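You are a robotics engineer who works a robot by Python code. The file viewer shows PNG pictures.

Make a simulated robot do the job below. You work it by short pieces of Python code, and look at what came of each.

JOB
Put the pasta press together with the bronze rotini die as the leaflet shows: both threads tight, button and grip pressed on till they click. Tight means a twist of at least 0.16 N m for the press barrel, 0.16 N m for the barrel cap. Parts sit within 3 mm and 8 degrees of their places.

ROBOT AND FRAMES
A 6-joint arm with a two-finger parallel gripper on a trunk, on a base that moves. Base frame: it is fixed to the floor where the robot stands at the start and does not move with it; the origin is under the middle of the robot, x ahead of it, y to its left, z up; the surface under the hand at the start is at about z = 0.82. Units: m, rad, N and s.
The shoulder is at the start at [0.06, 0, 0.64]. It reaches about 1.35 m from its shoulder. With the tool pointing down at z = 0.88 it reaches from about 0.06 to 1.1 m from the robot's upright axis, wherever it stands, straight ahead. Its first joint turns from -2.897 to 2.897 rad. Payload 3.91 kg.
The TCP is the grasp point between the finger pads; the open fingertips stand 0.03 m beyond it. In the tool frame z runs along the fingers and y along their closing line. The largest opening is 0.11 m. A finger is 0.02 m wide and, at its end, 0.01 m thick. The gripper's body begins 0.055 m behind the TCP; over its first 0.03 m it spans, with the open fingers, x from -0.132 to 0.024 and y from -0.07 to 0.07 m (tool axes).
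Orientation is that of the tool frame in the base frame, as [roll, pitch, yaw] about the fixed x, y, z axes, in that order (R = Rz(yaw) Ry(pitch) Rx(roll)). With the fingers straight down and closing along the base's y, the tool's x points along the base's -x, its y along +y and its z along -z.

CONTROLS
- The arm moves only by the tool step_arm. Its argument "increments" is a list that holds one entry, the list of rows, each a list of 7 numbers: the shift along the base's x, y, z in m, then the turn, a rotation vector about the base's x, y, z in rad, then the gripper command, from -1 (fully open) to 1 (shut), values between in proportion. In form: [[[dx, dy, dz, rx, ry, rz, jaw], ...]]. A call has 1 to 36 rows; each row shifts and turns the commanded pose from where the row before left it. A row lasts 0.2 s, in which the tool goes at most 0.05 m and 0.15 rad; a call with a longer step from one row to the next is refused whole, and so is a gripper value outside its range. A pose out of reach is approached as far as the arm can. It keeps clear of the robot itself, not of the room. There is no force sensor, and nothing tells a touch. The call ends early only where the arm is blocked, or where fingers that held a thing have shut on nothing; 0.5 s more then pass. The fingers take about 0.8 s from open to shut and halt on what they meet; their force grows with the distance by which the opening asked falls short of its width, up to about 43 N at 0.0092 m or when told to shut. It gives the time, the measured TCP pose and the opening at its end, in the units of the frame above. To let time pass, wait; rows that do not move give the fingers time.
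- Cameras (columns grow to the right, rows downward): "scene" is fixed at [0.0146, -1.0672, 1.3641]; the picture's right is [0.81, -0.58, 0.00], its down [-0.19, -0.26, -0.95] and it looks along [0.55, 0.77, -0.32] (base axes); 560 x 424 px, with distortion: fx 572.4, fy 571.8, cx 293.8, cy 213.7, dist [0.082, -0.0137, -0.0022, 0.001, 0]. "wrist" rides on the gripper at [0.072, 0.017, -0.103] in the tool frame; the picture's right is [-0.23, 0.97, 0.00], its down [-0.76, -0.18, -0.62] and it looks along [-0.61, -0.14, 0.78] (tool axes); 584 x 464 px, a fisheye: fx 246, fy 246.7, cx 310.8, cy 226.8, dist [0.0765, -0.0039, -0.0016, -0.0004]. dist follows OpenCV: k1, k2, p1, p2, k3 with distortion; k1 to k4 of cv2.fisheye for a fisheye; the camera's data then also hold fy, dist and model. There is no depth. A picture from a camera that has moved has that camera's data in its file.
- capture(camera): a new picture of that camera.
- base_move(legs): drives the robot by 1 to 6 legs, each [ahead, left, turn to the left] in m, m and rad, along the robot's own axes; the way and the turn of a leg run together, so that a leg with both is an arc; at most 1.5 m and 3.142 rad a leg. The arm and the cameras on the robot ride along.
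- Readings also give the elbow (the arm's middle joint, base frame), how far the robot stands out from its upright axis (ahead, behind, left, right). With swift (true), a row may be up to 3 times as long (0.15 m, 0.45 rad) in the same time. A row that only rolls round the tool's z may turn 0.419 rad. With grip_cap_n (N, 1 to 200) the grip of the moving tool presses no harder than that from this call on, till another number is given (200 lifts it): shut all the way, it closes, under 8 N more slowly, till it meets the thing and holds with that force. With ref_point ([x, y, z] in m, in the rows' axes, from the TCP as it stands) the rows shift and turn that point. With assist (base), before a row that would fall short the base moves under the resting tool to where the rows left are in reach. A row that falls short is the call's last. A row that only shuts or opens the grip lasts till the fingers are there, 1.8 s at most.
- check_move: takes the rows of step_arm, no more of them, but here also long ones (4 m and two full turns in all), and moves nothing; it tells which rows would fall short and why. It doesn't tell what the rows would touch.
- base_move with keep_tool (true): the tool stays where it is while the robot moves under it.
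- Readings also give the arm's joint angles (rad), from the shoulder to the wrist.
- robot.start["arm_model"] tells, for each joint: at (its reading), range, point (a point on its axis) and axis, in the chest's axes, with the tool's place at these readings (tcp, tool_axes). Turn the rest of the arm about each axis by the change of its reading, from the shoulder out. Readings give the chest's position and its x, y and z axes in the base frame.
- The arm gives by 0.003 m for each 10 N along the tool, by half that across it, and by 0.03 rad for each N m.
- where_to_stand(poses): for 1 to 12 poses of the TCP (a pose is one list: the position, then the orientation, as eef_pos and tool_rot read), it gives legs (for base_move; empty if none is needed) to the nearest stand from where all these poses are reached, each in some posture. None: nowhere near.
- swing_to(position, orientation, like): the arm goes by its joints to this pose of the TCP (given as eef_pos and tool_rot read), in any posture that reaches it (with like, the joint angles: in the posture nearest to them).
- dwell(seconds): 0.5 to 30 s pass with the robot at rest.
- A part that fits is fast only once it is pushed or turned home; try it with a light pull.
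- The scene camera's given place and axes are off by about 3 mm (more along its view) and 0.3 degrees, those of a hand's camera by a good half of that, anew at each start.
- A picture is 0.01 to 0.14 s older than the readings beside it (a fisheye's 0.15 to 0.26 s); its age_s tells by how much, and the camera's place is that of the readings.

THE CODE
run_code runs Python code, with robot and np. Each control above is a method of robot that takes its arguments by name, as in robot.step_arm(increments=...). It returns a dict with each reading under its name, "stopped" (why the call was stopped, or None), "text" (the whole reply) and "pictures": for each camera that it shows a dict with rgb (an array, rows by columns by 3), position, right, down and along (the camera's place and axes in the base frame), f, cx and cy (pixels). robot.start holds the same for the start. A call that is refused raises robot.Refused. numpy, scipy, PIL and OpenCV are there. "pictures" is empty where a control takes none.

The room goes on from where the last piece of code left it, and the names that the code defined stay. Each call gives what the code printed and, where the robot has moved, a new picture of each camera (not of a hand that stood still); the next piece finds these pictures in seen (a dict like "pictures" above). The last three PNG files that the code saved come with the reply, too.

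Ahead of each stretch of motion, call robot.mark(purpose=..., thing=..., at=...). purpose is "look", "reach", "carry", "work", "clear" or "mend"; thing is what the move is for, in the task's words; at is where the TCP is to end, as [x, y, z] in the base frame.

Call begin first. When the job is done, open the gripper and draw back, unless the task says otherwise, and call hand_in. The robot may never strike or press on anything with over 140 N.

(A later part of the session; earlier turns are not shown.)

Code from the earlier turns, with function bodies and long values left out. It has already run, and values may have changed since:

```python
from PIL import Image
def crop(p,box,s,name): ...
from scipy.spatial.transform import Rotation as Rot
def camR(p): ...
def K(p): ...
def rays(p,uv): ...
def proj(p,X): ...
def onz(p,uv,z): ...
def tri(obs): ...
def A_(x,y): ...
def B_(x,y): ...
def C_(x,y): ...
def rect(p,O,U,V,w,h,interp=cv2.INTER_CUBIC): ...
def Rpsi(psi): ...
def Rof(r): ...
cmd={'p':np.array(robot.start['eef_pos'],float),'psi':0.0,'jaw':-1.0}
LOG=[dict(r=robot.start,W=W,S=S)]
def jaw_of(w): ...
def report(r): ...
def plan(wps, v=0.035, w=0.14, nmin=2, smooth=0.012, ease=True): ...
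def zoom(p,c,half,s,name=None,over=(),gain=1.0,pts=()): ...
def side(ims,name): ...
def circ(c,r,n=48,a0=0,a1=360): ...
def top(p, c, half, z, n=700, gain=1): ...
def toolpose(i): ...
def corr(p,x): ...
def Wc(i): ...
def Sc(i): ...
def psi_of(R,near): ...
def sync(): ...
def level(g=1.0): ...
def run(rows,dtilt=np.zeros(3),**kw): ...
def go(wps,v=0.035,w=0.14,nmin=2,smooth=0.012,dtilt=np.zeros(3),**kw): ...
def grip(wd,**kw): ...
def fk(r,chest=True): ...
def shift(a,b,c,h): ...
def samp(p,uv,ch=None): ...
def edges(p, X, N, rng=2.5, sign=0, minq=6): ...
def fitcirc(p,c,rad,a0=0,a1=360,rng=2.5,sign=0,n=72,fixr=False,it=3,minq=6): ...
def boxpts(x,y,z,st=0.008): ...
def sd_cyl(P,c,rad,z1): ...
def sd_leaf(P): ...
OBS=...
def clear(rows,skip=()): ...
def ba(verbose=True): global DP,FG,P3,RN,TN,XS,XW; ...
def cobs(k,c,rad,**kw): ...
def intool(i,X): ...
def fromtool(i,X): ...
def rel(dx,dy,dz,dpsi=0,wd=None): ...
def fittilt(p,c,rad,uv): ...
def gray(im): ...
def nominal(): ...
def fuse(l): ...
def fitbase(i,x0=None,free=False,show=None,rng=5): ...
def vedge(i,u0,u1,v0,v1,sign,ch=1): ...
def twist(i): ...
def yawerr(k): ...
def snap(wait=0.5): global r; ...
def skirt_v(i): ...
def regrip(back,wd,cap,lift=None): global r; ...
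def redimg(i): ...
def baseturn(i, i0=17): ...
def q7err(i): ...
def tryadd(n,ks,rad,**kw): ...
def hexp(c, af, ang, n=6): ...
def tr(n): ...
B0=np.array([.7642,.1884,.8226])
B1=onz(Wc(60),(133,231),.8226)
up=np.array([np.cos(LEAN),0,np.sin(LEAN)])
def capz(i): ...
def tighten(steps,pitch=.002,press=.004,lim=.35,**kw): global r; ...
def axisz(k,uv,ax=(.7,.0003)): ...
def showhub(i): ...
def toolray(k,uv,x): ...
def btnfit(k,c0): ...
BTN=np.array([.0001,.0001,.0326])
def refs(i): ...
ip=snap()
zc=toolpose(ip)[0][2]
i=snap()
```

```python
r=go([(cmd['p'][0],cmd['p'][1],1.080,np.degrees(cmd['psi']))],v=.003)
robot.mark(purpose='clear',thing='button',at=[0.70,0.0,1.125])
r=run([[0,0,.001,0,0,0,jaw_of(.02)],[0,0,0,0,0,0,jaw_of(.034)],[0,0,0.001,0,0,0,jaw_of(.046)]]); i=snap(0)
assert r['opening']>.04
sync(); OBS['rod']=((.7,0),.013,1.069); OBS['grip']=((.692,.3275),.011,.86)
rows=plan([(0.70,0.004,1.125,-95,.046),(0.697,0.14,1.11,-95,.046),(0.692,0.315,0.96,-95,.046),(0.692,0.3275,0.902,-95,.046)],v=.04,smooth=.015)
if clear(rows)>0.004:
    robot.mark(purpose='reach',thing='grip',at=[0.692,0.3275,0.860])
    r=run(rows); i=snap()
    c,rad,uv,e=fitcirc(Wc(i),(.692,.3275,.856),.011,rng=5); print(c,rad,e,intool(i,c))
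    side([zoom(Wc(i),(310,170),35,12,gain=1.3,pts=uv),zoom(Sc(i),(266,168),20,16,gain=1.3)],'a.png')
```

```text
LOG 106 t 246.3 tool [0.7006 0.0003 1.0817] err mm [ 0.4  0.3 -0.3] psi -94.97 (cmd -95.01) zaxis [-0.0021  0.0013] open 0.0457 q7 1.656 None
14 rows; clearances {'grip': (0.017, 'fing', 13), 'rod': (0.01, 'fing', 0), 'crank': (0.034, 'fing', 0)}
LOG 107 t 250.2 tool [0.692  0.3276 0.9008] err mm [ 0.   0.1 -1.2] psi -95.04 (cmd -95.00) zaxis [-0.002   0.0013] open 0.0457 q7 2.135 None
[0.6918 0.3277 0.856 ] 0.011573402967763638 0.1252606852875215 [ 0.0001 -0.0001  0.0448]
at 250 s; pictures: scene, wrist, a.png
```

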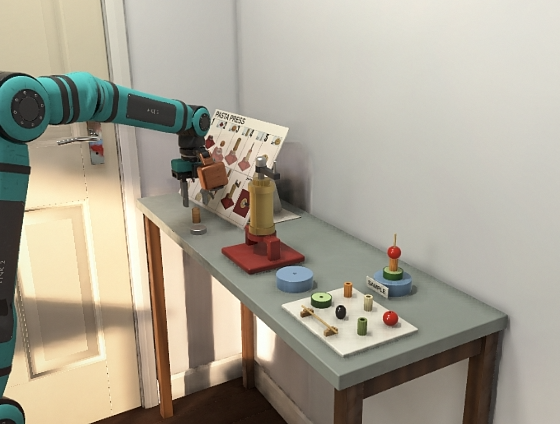

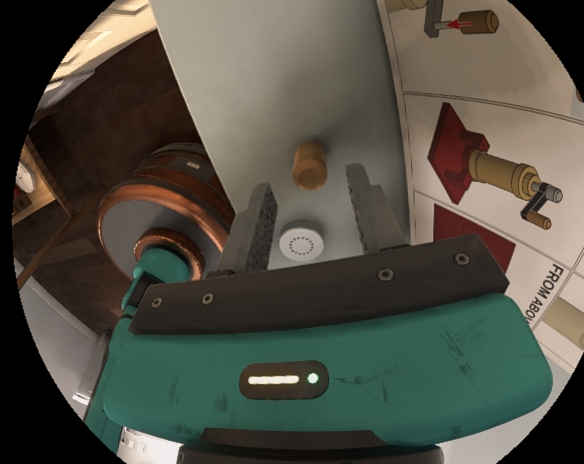

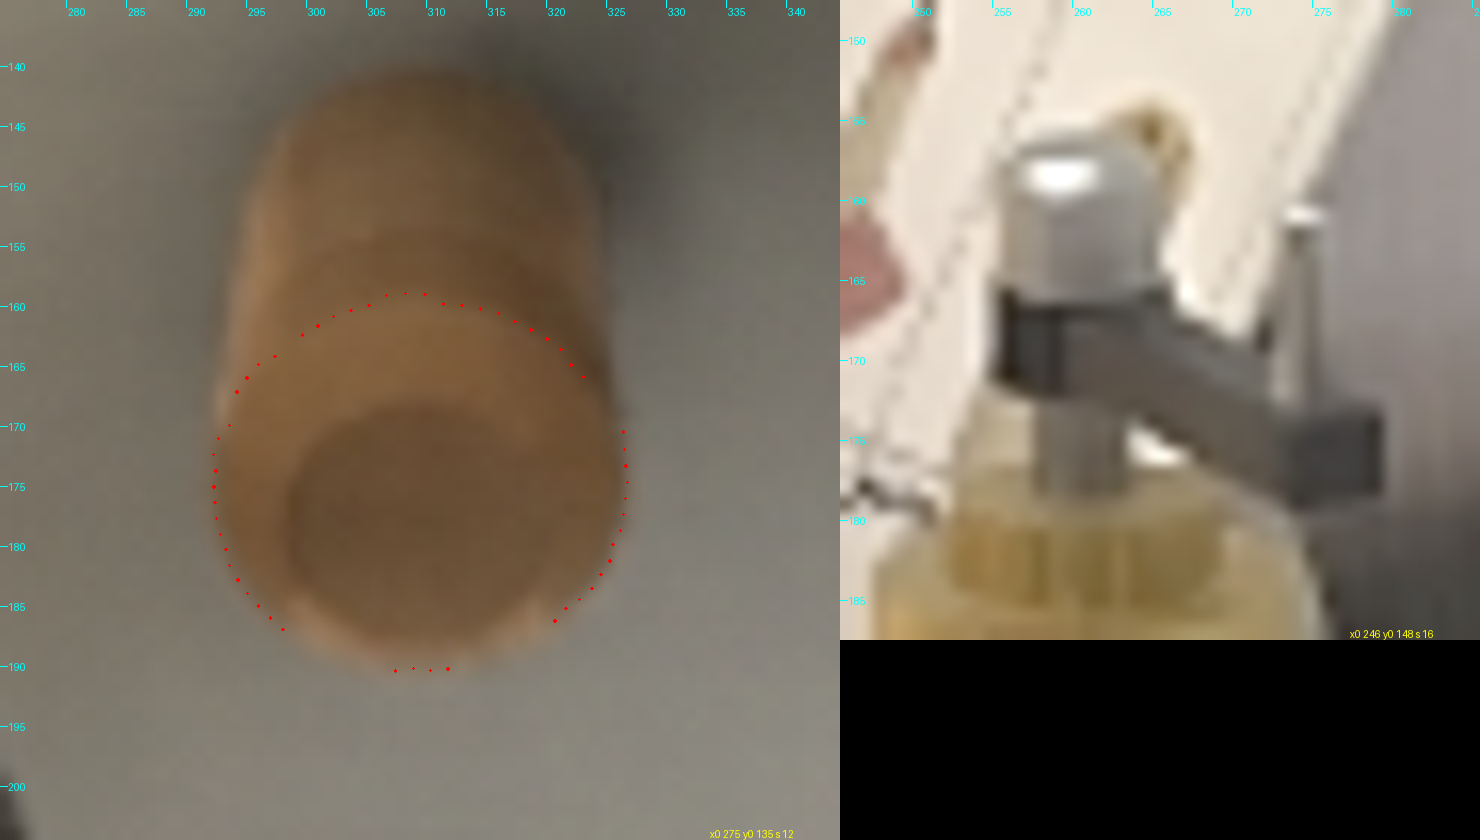

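```python
Image.fromarray(rect(Wc(107),B1+(B0-B1)*.38+up*.15,(B0-B1)*.46,-up*.15,1200,900)).save('c.png')
sync()
r=go([(0.6919,0.3277,0.859,-95,.036)],v=.016); i=snap(0)
r=grip(0); i=snap()
c,rad,uv,e=fitcirc(Wc(i),(.692,.3277,.856),.0115,rng=4); print(c,rad,e,intool(i,c)); GR=intool(i,c); iG=i
assert .018<r['opening']<.026
sync()
rows=plan([(0.692,0.325,0.92,-95),(0.692,0.2,1.09,-95),(0.693,0.05,1.15,-95),(0.6937,-0.055,1.15,-95),(0.6937,-0.0675,1.146,-95)],v=.034,smooth=.015)
a=np.array(rows); P=cmd['p']+np.cumsum(a[:,:3],0); print('held clearance',sd_cyl(P-[0,0,.04],(.7,0),.025,1.069).min(),sd_cyl(P-[0,0,.04],(.7,0),.043,1.019).min())
if clear(rows,skip=['grip'])>0.004:
    robot.mark(purpose='carry',thing='grip',at=[0.694,-0.0675,1.087])
    r=run(rows); i=snap(); del OBS['grip']
    c,rad,uv,e=fitcirc(Wc(i),fromtool(i,GR),.0115,rng=3); print(c,rad,e,intool(i,c))
    side([zoom(Wc(i),(310,160),80,6,gain=1.3,pts=uv),zoom(Sc(i),(270,150),30,12,gain=1.3)],'a.png')
    side([zoom(Wc(i),(310,163),22,16,gain=1.3),zoom(Wc(iG),(310,190),44,8,gain=1.5)],'b.png')
```

```text
LOG 108 t 252.3 tool [0.6912 0.3277 0.8602] err mm [-0.7 -0.   1.2] psi -95.01 (cmd -95.00) zaxis [ 0.001  -0.0067] open 0.0354 q7 2.143 None
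LOG 109 t 253.3 tool [0.6916 0.3278 0.8607] err mm [-0.3  0.1  1.7] psi -95.04 (cmd -95.00) zaxis [ 0.0005 -0.0073] open 0.0217 q7 2.143 None
[0.6912 0.3267 0.856 ] 0.011610015968750774 0.13072263268479845 [-0.0011 -0.0003  0.0047]
held clearance 0.040999999999999925 0.08748711832724036
18 rows; clearances {}
LOG 110 t 258.6 tool [ 0.694  -0.0683  1.1467] err mm [ 0.3 -0.8  0.7] psi -94.97 (cmd -95.00) zaxis [ 0.0006 -0.0032] open 0.0217 q7 1.552 None
[ 0.6936 -0.0695  1.142 ] 0.011564545426043427 0.07214551822944809 [-0.0011 -0.0003  0.0047]
at 259 s; pictures: scene, wrist, c.png, a.png, b.png
```

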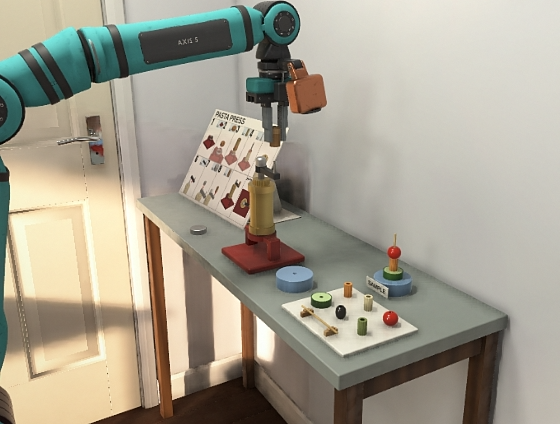

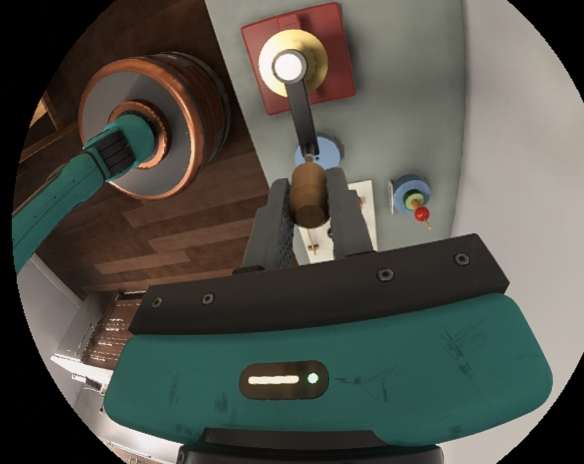

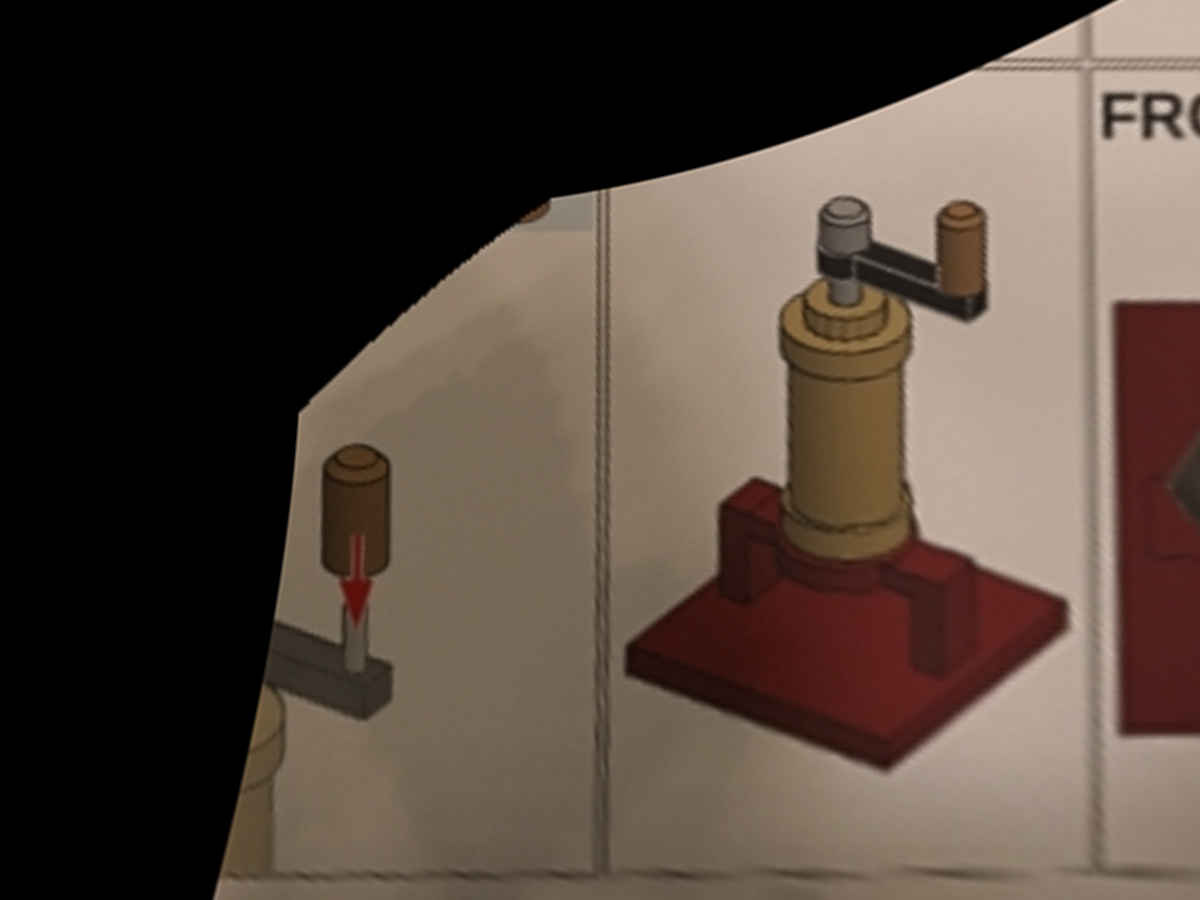

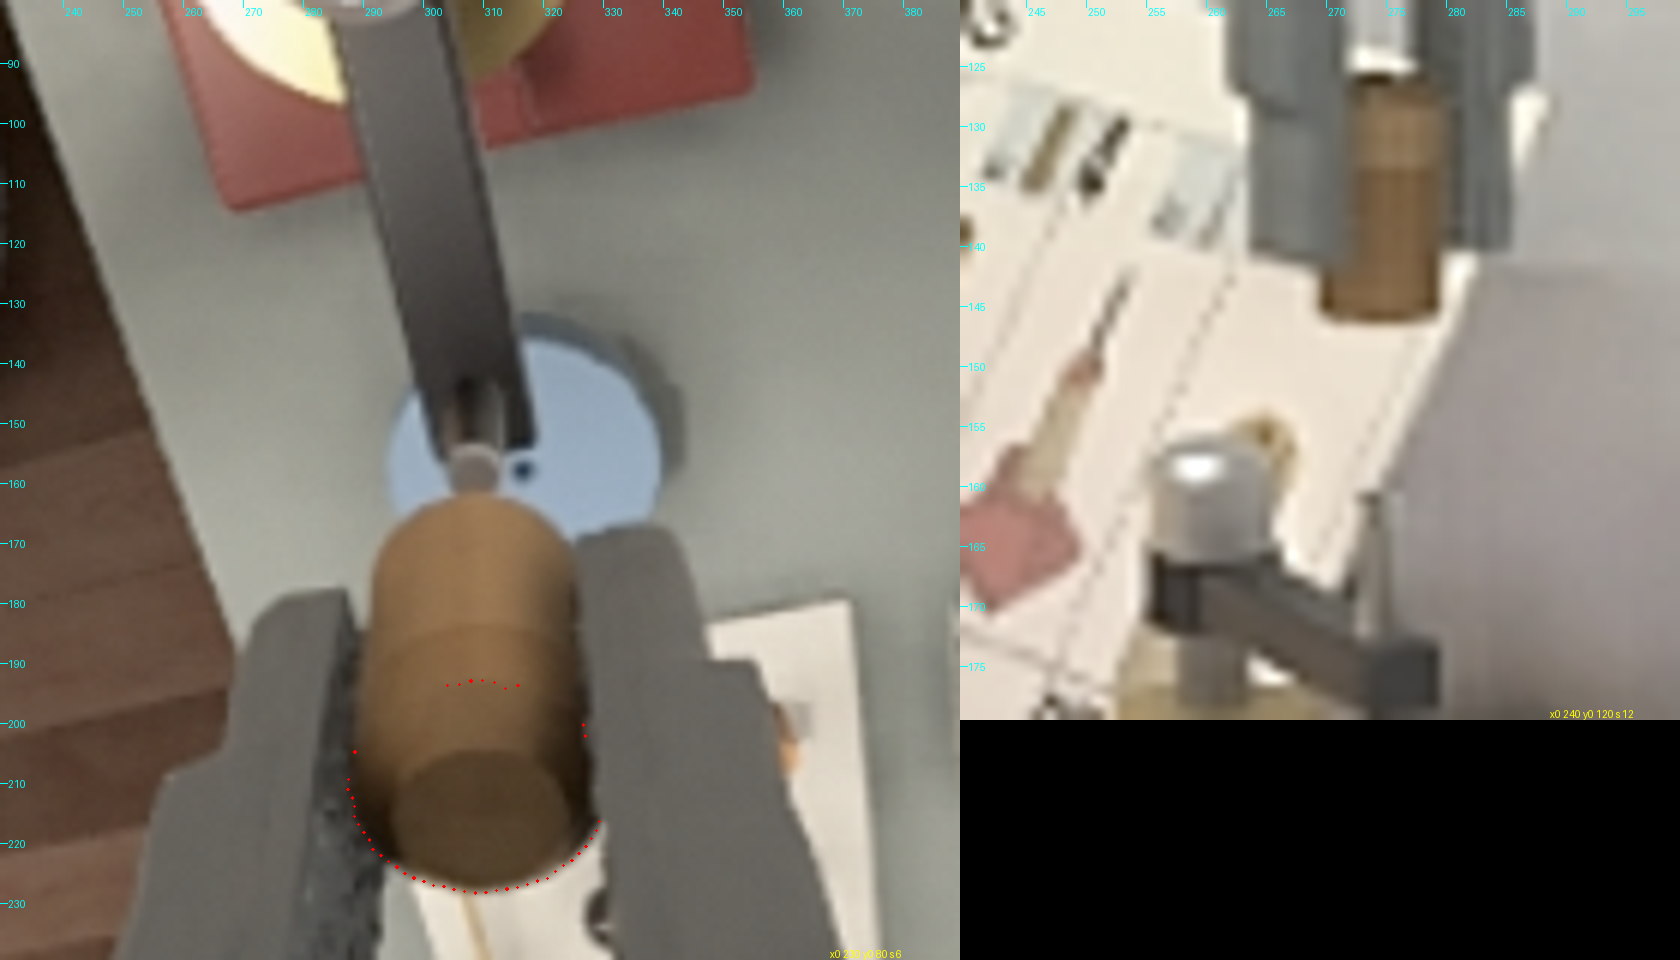

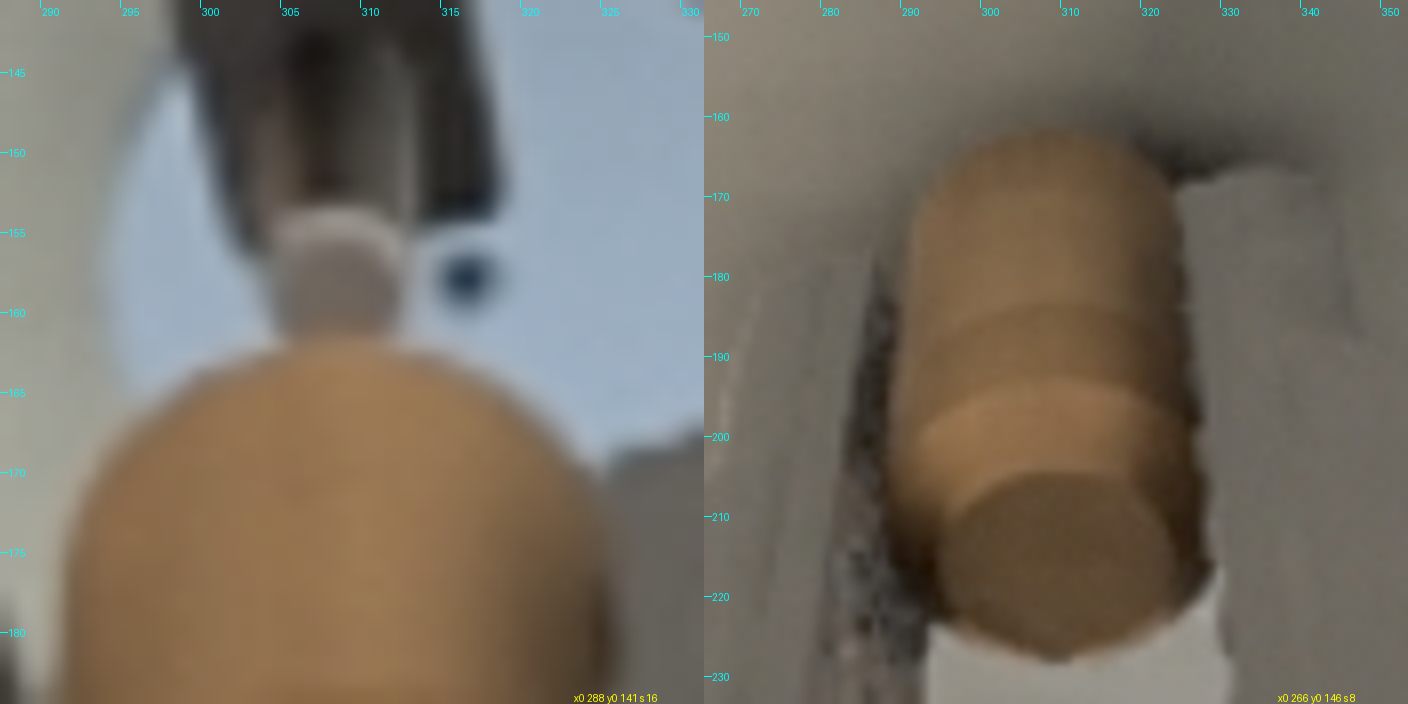

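```python
i=110; p=Wc(i)
cb,rb,uvb,e=fitcirc(p,fromtool(i,(-.001,-.0003,.0402)),.0115,a0=10,a1=165,rng=2.5,n=50); print('grip bottom',cb,rb,e,intool(i,cb)); GB=intool(i,cb)
cb2,_,_,e=fitcirc(p,cb,.0115,a0=10,a1=165,rng=2.5,n=50,fixr=True); print('  fixed r',cb2,intool(i,cb2))
pin=onz(p,(308.4,158.7),1.0725); print('pin top',pin, fitcirc(p,pin-[0,0,.0008],.0035,a0=-20,a1=180,rng=1.2,n=30)[:2])
print('pin tri',tri([(p,(308.4,158.7)),(Sc(i),(274.1,160.9))]))
bt,rr,uv,e=fitcirc(p,(.7003,0,1.0652),.012,rng=3); print('button',bt,rr,e,np.linalg.norm(pin[:2]-bt[:2]),np.degrees(np.arctan2(*(pin-bt)[1::-1])))
cp,rr,uv2,e=fitcirc(p,(.7,0,1.0067),.031,rng=3); print('cap',cp,rr,e); fitbase(i)
print('crank length on table',np.linalg.norm((P3['pin']-P3['hub'])[:2]), np.linalg.norm(onz(Wc(89),(323,243.5),.8574)[:2]-[.6016,-.1132]))
side([top(p,(.697,-.035),.055,1.048,700,gain=1.3),zoom(p,(290,65),36,9,pts=np.r_[uv,uv2])],'a.png')
zoom(Wc(89),(323,238),16,16,'b.png')
```

```text
grip bottom [ 0.6938 -0.0677  1.1065] 0.011411751328237648 0.07372697714157303 [ 0.0007 -0.0003  0.0402]
  fixed r [ 0.6938 -0.0679  1.1065] [ 0.0006 -0.0003  0.0402]
pin top [ 0.6929 -0.0686  1.0725] (array([ 0.6931, -0.0682,  1.0717]), np.float64(0.0037988936023085748))
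pin tri (array([ 0.6923, -0.0681,  1.0727]), [array([-1. , -0.3]), array([ 0.4, -0. ])])
button [ 0.7012 -0.0003  1.0652] 0.011936573510667847 0.0696831837639954 0.06881220267891572 -96.9335982382065
cap [ 0.7002 -0.0006  1.0067] 0.03119758823558358 0.09651353835078008
base 110 [ 0.6992 -0.0006] yaw -4.80 half 0.0750 [29 35 33 30] e 0.16
crank length on table 0.0678790532978125 0.06826155969541176
at 259 s; pictures: a.png, b.png
```

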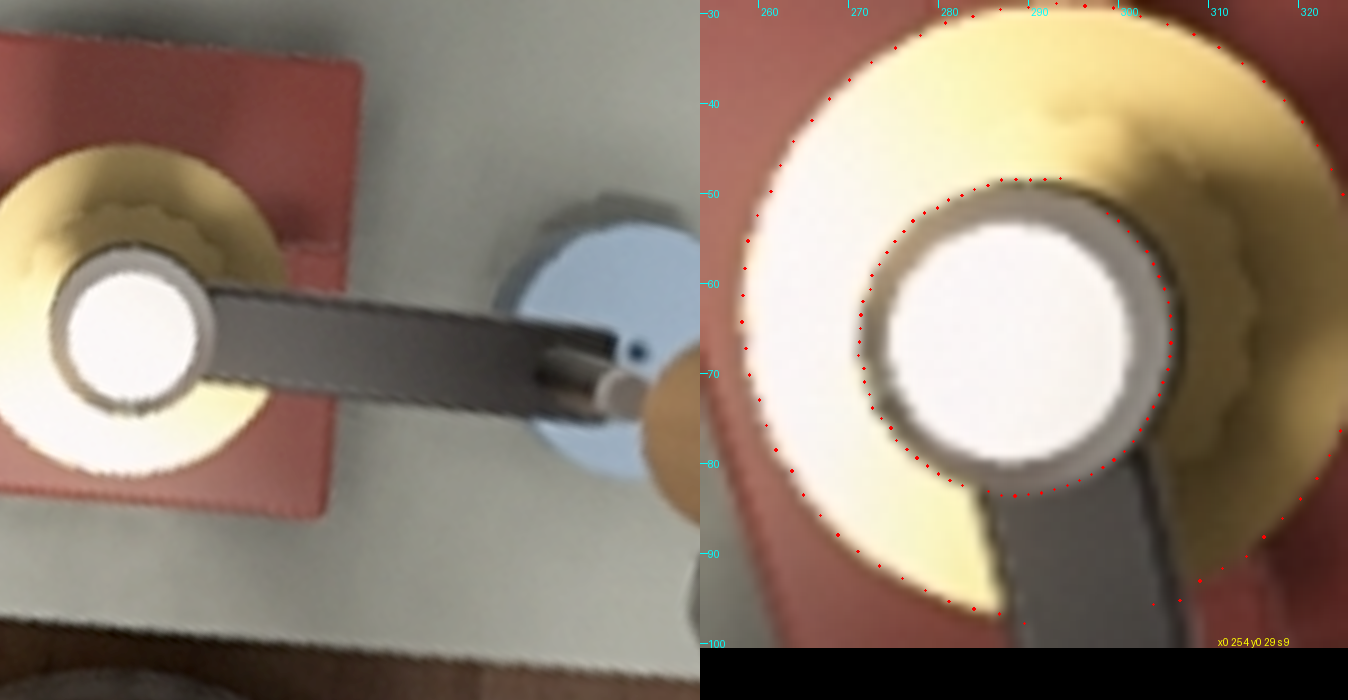

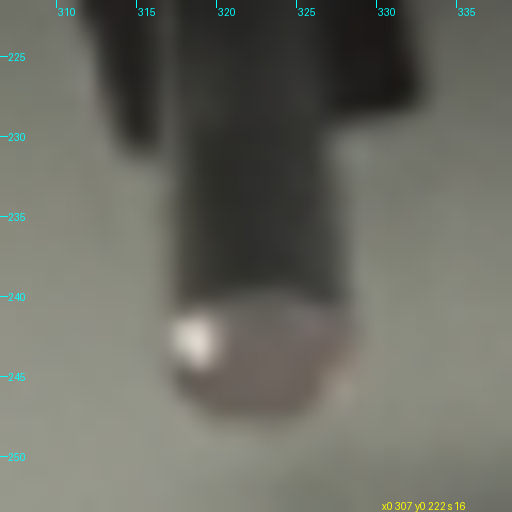

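```python
GB=np.array([-.0001,-.0005,.0417]); PINOFF=np.array([.6930,-.0683])-bt[:2]
sync()
r=go([rel(-.0006,.0004,-.012),rel(-.0006,.0004,-.029)],v=.009,smooth=.002); i=snap()
def refs2(i):
    b,rr,uv,e=fitcirc(Wc(i),(.7008,0,1.0652),.012,rng=3)
    print('grip bottom',fromtool(i,GB),'pin via button',b[:2]+PINOFF,round(rr,5))
    side([zoom(Wc(i),(305,150),90,5,gain=1.3,pts=uv),zoom(Sc(i),(270,158),20,18,gain=1.3)],'a.png')
refs2(i)
```

```text
LOG 111 t 260.4 tool [ 0.6926 -0.0676  1.1175] err mm [-0.8  0.3 -0.2] psi -94.96 (cmd -94.97) zaxis [ 0.0003 -0.0034] open 0.0217 q7 1.552 None
grip bottom [ 0.6921 -0.0678  1.0758] pin via button [ 0.6927 -0.0677] 0.01199
at 260 s; pictures: scene, wrist, a.png
```

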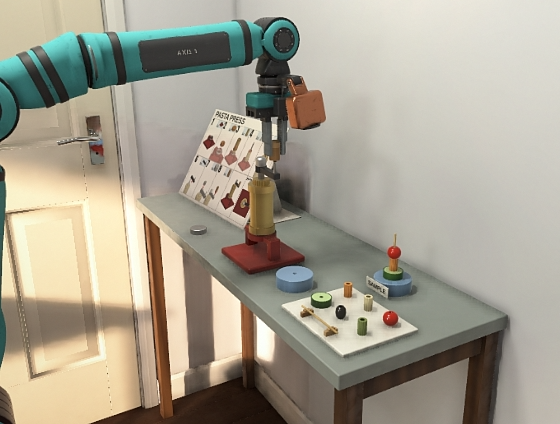

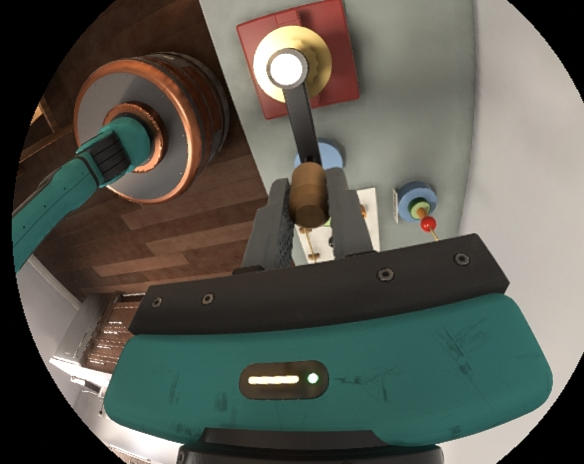

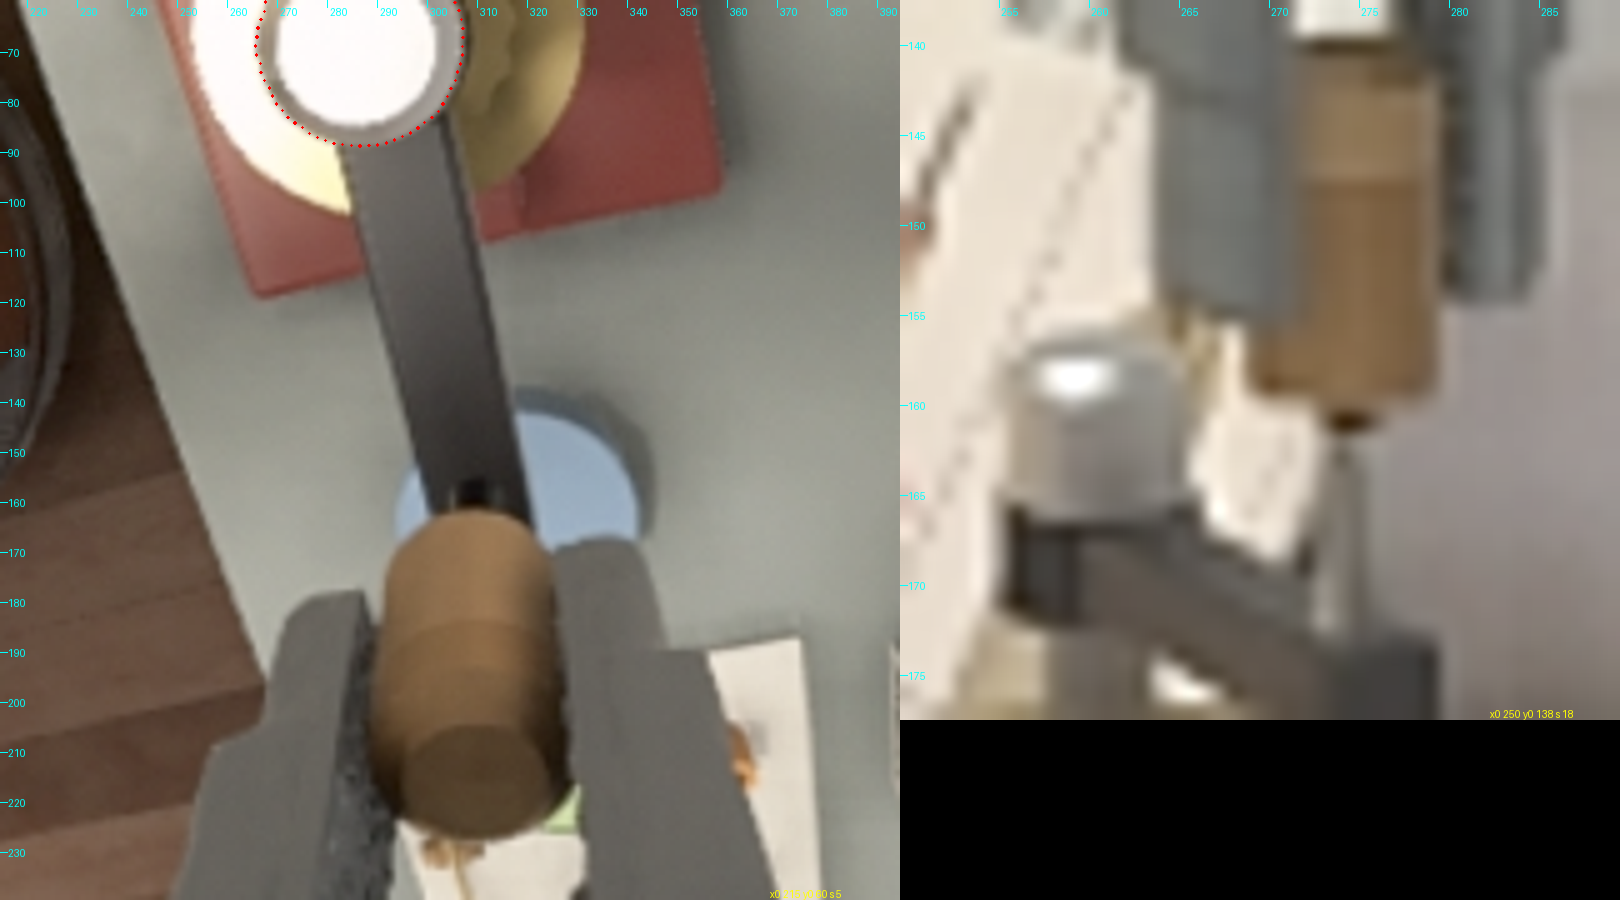

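```python
robot.mark(purpose='work',thing='grip',at=[0.693,-0.0675,1.089])
sync()
r=go([rel(.0004,0,-.002),rel(.0004,0,-.010)],v=.003,smooth=.001); i=snap(0)
print('arm end v',[vedge(k,274,278,175,184,1) for k in (111,i)])
if toolpose(i)[0][2]-cmd['p'][2]<.0025:
    r=go([(cmd['p'][0],cmd['p'][1],1.0875,np.degrees(cmd['psi']))],v=.004)
i=snap(); print('grip bottom',fromtool(i,GB))
cb,rb,uvb,e=fitcirc(Wc(i),fromtool(i,GB),.0115,a0=10,a1=165,rng=2.5,n=50); print(intool(i,cb),rb)
side([zoom(Wc(i),(305,150),90,5,gain=1.3),zoom(Sc(i),(270,165),20,18,gain=1.3)],'a.png')
```

```text
LOG 112 t 261.7 tool [ 0.6926 -0.0689  1.1067] err mm [-0.4 -1.3 -0.8] psi -95.00 (cmd -94.96) zaxis [-0.0002 -0.0077] open 0.0217 q7 1.552 None
arm end v [179.34, 182.8]
LOG 113 t 263.8 tool [ 0.6929 -0.0694  1.0923] err mm [-0.1 -1.8  4.8] psi -94.96 (cmd -94.96) zaxis [-0.0003 -0.0076] open 0.0217 q7 1.552 None
grip bottom [ 0.6924 -0.0698  1.0506]
[-0.0007 -0.0003  0.0417] 0.011119517000171875
at 264 s; pictures: scene, wrist, a.png
```

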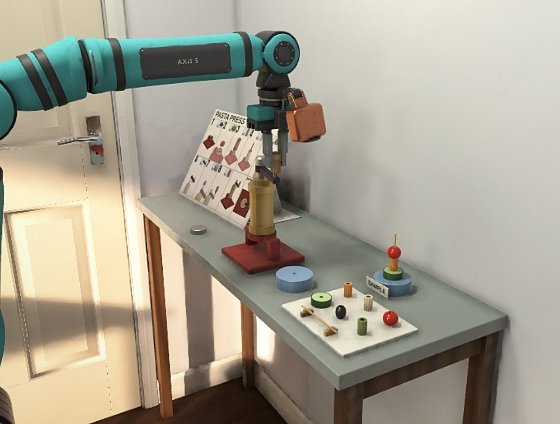

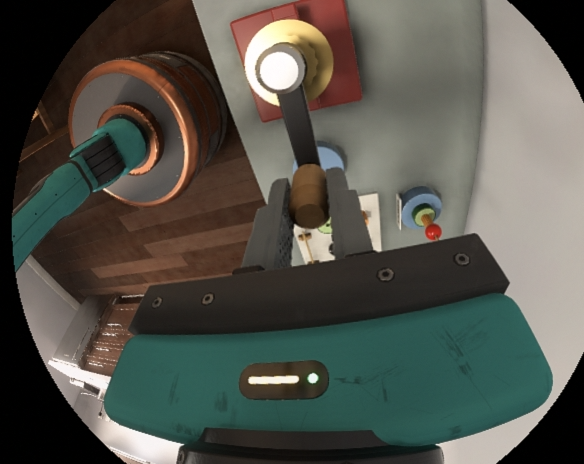

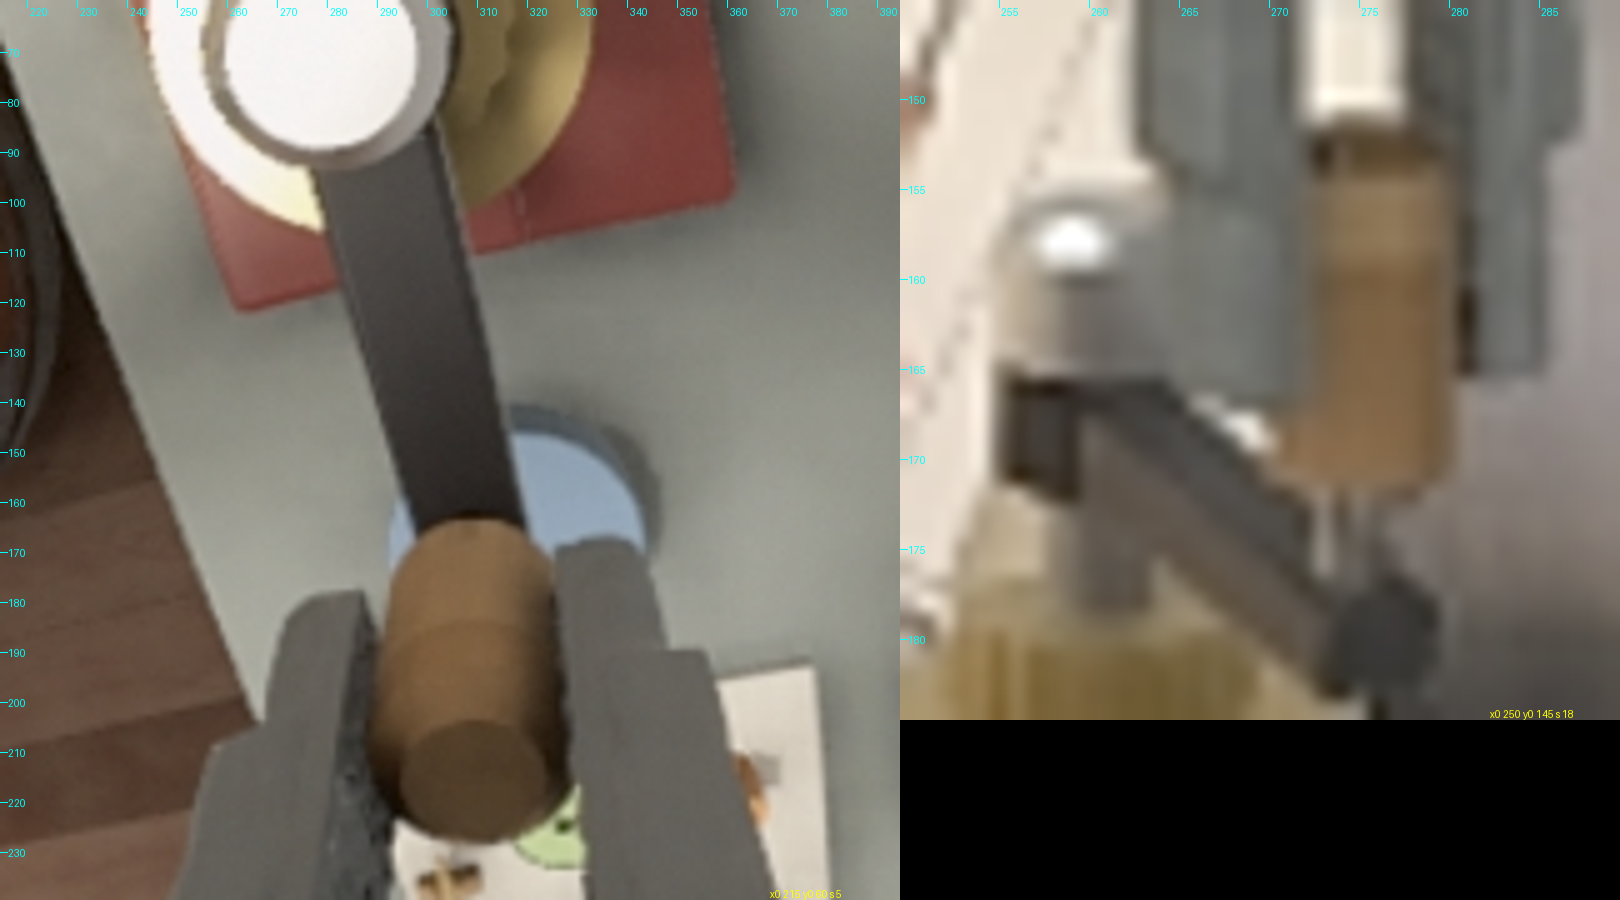

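```python
side([zoom(Sc(k),(268,167),18,14,gain=1.3) for k in (111,112,113)],'a.png')
side([zoom(Wc(k),(295,135),(50,100),5,gain=1.3) for k in (111,112,113)],'b.png')
for k in (111,112,113):
    b,rr,uv,e=fitcirc(Wc(k),(.7008,-.0005,1.0652),.012,rng=4); o=Wc(k)['position']; 
    t_,rt,_,e2=fitcirc(Wc(k),(b[0],b[1],1.0682),.009,rng=3,sign=-1)
    cp,rc_,_,_=fitcirc(Wc(k),(.7,0,1.0067),.031,rng=3)
    print(k,'button',b,round(rr,5),'z by size',round(o[2]-(o[2]-1.0652)*.01197/rr,4),'top',t_,round(rt,5),'cap',cp,round(rc_,5),baseturn(k))
    c,rad,uv,e=fitcirc(Wc(k),fromtool(k,(-.0006,-.0003,0)),.0075,rng=3); cb,rb,uvb,e=fitcirc(Wc(k),fromtool(k,GB),.0115,a0=10,a1=165,rng=3,n=50,fixr=True)
    print('   grip top',intool(k,c),'bottom',intool(k,cb),cb)
```

```text
111 button [0.701  0.0002 1.0652] 0.01199 z by size 1.0655 top [0.7007 0.0002 1.0682] 0.00907 cap [ 0.7    -0.0001  1.0067] 0.03123 0.03
   grip top [-0.0011 -0.      0.    ] bottom [ 0.0001 -0.0004  0.0417] [ 0.6922 -0.0676  1.0758]
112 button [ 0.7011 -0.0009  1.0652] 0.01185 z by size 1.0638 top [ 0.7008 -0.0013  1.0682] 0.00893 cap [ 0.6998 -0.0008  1.0067] 0.03099 0.09
   grip top [-0.0011 -0.0001  0.    ] bottom [ 0.0001 -0.0004  0.0417] [ 0.6922 -0.069   1.065 ]
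113 button [ 0.7005 -0.0003  1.0652] 0.01215 z by size 1.0672 top [ 0.7002 -0.0006  1.0682] 0.00914 cap [ 0.7001 -0.0002  1.0067] 0.03116 0.12
   grip top [-0.0012  0.0002  0.    ] bottom [-0.0012 -0.0002  0.0417] [ 0.6926 -0.0709  1.0506]
at 264 s; pictures: a.png, b.png
```

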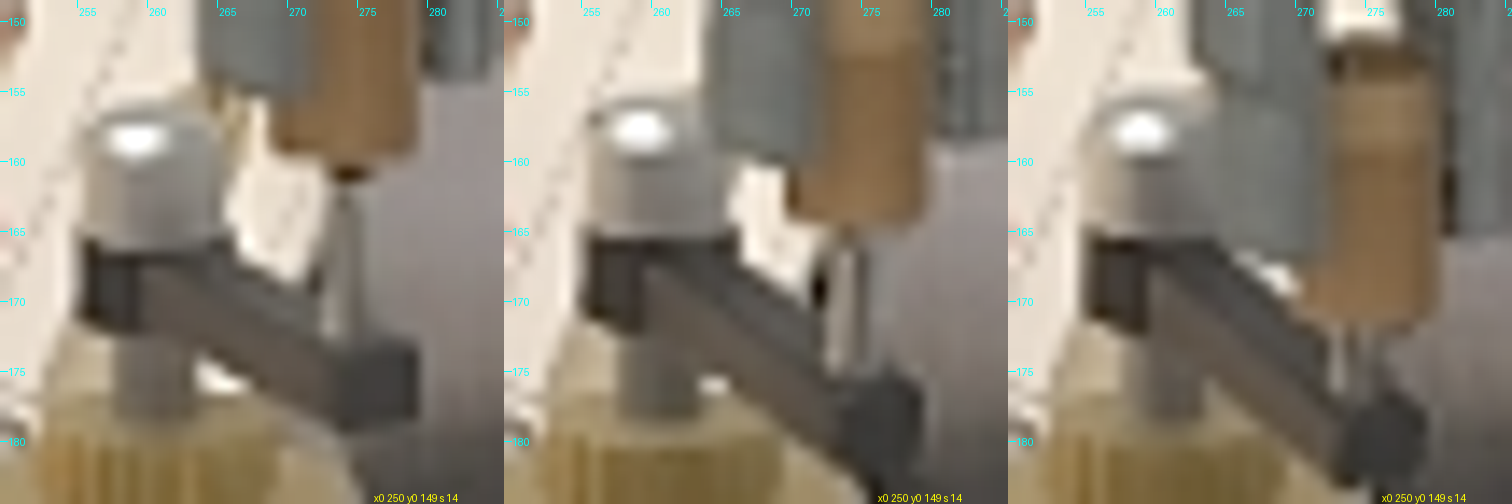

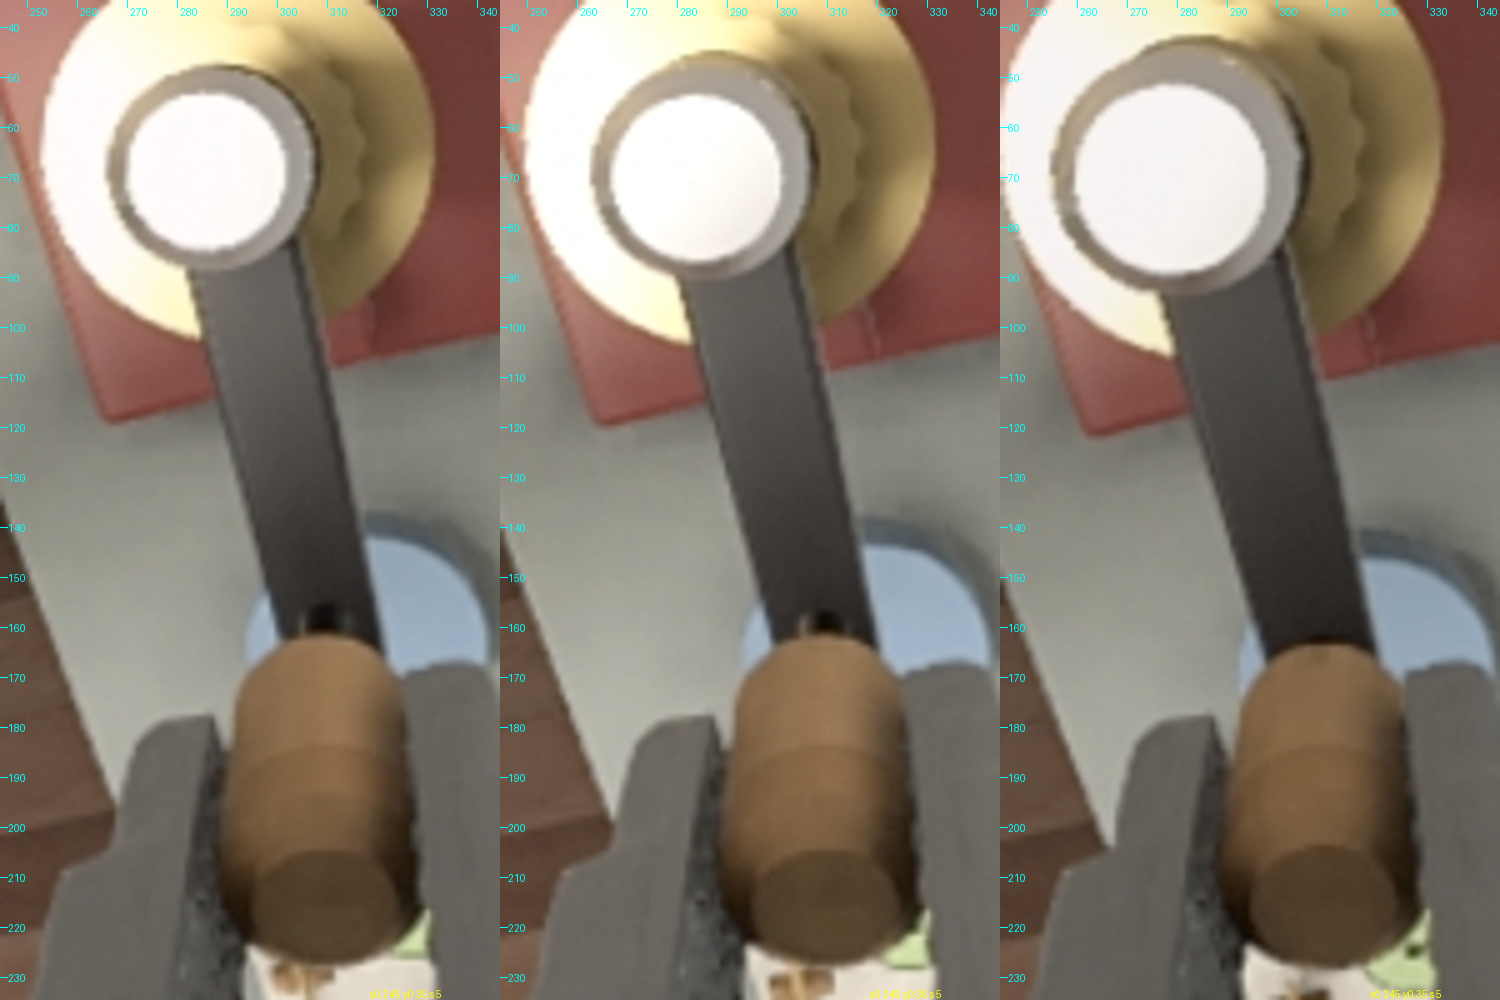

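```python
AD=np.array([np.cos(np.radians(-96.8)),np.sin(np.radians(-96.8)),0]); LAT=np.cross([0,0,1.],AD)
def crankpts(th,rod=(.7006,0)):
    piv=np.array([*rod,1.0355])+AD*.0062; R=Rot.from_rotvec(LAT*np.radians(th)).as_matrix()
    def T(a,l,z): return piv+R@(AD*(a-.0062)+LAT*l+np.array([0,0,z]))
    L=[T(a,-.0075,0) for a in np.linspace(.012,.076,8)]+[T(a,-.0075,.013) for a in np.linspace(.012,.076,8)]+[T(a,.0075,.013) for a in np.linspace(.012,.076,8)]+[T(.076,.0075,0)]+[T(.068,0,z) for z in np.linspace(.013,.037,5)]
    return np.array(L),T,R
ims=[]
for k,th in [(111,1),(112,6.5),(113,7),(113,9)]:
    L,T,R=crankpts(th); print(th,'pin top',T(.068,0,.037),'pin foot',T(.068,0,.013),R[:,2])
    ims.append(zoom(Sc(k),(269,170),(14,18),14,gain=1.3,over=[L]))
side(ims,'a.png')
side([zoom(Sc(96),(269,170),(14,18),14,gain=1.3,over=[crankpts(0)[0]]),zoom(Wc(112),(305,150),(25,25),12,gain=1.6,over=[crankpts(6.5,(.7008,-.0008))[0]])],'b.png')
```

```text
1 pin top [ 0.6925 -0.0682  1.0714] pin foot [ 0.6925 -0.0677  1.0474] [-0.0021 -0.0173  0.9998]
6.5 pin top [ 0.6921 -0.0713  1.0653] pin foot [ 0.6924 -0.0686  1.0414] [-0.0134 -0.1124  0.9936]
7 pin top [ 0.6921 -0.0715  1.0647] pin foot [ 0.6924 -0.0686  1.0409] [-0.0144 -0.121   0.9925]
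9 pin top [ 0.692  -0.0725  1.0624] pin foot [ 0.6924 -0.0688  1.0387] [-0.0185 -0.1553  0.9877]
at 264 s; pictures: a.png, b.png
```

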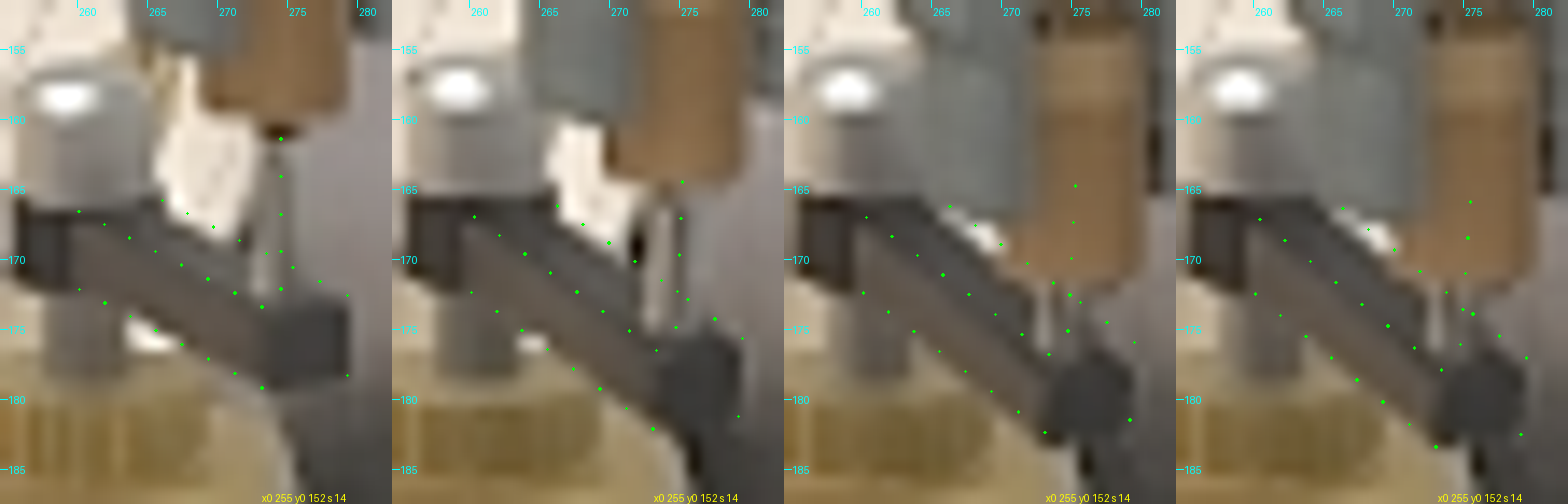

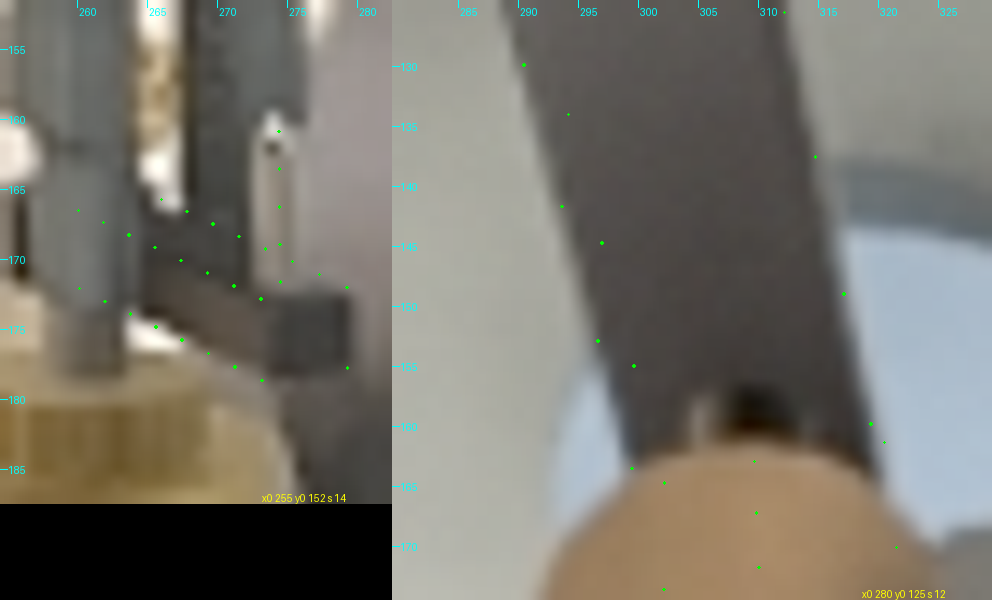

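```python
def rigid(piv,deg,trans=(0,0,0),n=4,jaw=None,**kw):
    t=toolpose(len(LOG)-1)[0]; piv=np.array(piv); rv=LAT*np.radians(deg)
    P=np.array([piv+Rot.from_rotvec(rv*j/n).apply(t-piv)+np.array(trans)*j/n for j in range(n+1)]); d=np.diff(P,axis=0)
    rows=[[*map(float,d[j]),*map(float,rv/n),float(cmd['jaw'] if jaw is None else jaw)] for j in range(n)]
    rr=robot.step_arm(increments=[rows],**kw); cmd['p']=cmd['p']+d.sum(0); cmd['tilt']=cmd['tilt']+rv
    if rr['stopped']: print(rr['text'])
    return rr
def state(i):
    c,rad,uv,e=fitcirc(Wc(i),fromtool(i,(-.0011,0,0)),.0075,rng=3)
    print('  grip bottom',fromtool(i,GB),'in-hand shift',shift(Wc(113),Wc(i),(309,195),18)[0],'base',baseturn(i))
    side([zoom(Wc(i),(295,135),(60,100),4,gain=1.3),zoom(Sc(i),(269,167),20,18,gain=1.3)],'a.png')
robot.mark(purpose='mend',thing='grip',at=[0.692,-0.075,1.082])
r=rigid((.6922,-.0712,1.057),8.5,n=5); i=snap(); state(i)
```

```text
LOG 114 t 265.8 tool [ 0.6921 -0.0732  1.0851] err mm [-0.3 -0.3 -2.3] psi -95.00 (cmd -94.96) zaxis [0.0175 0.1444] open 0.0217 q7 1.503 None
  grip bottom [ 0.6923 -0.0672  1.0439] in-hand shift [ 0.1235 -0.1176] base 0.14
at 266 s; pictures: scene, wrist, a.png
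```

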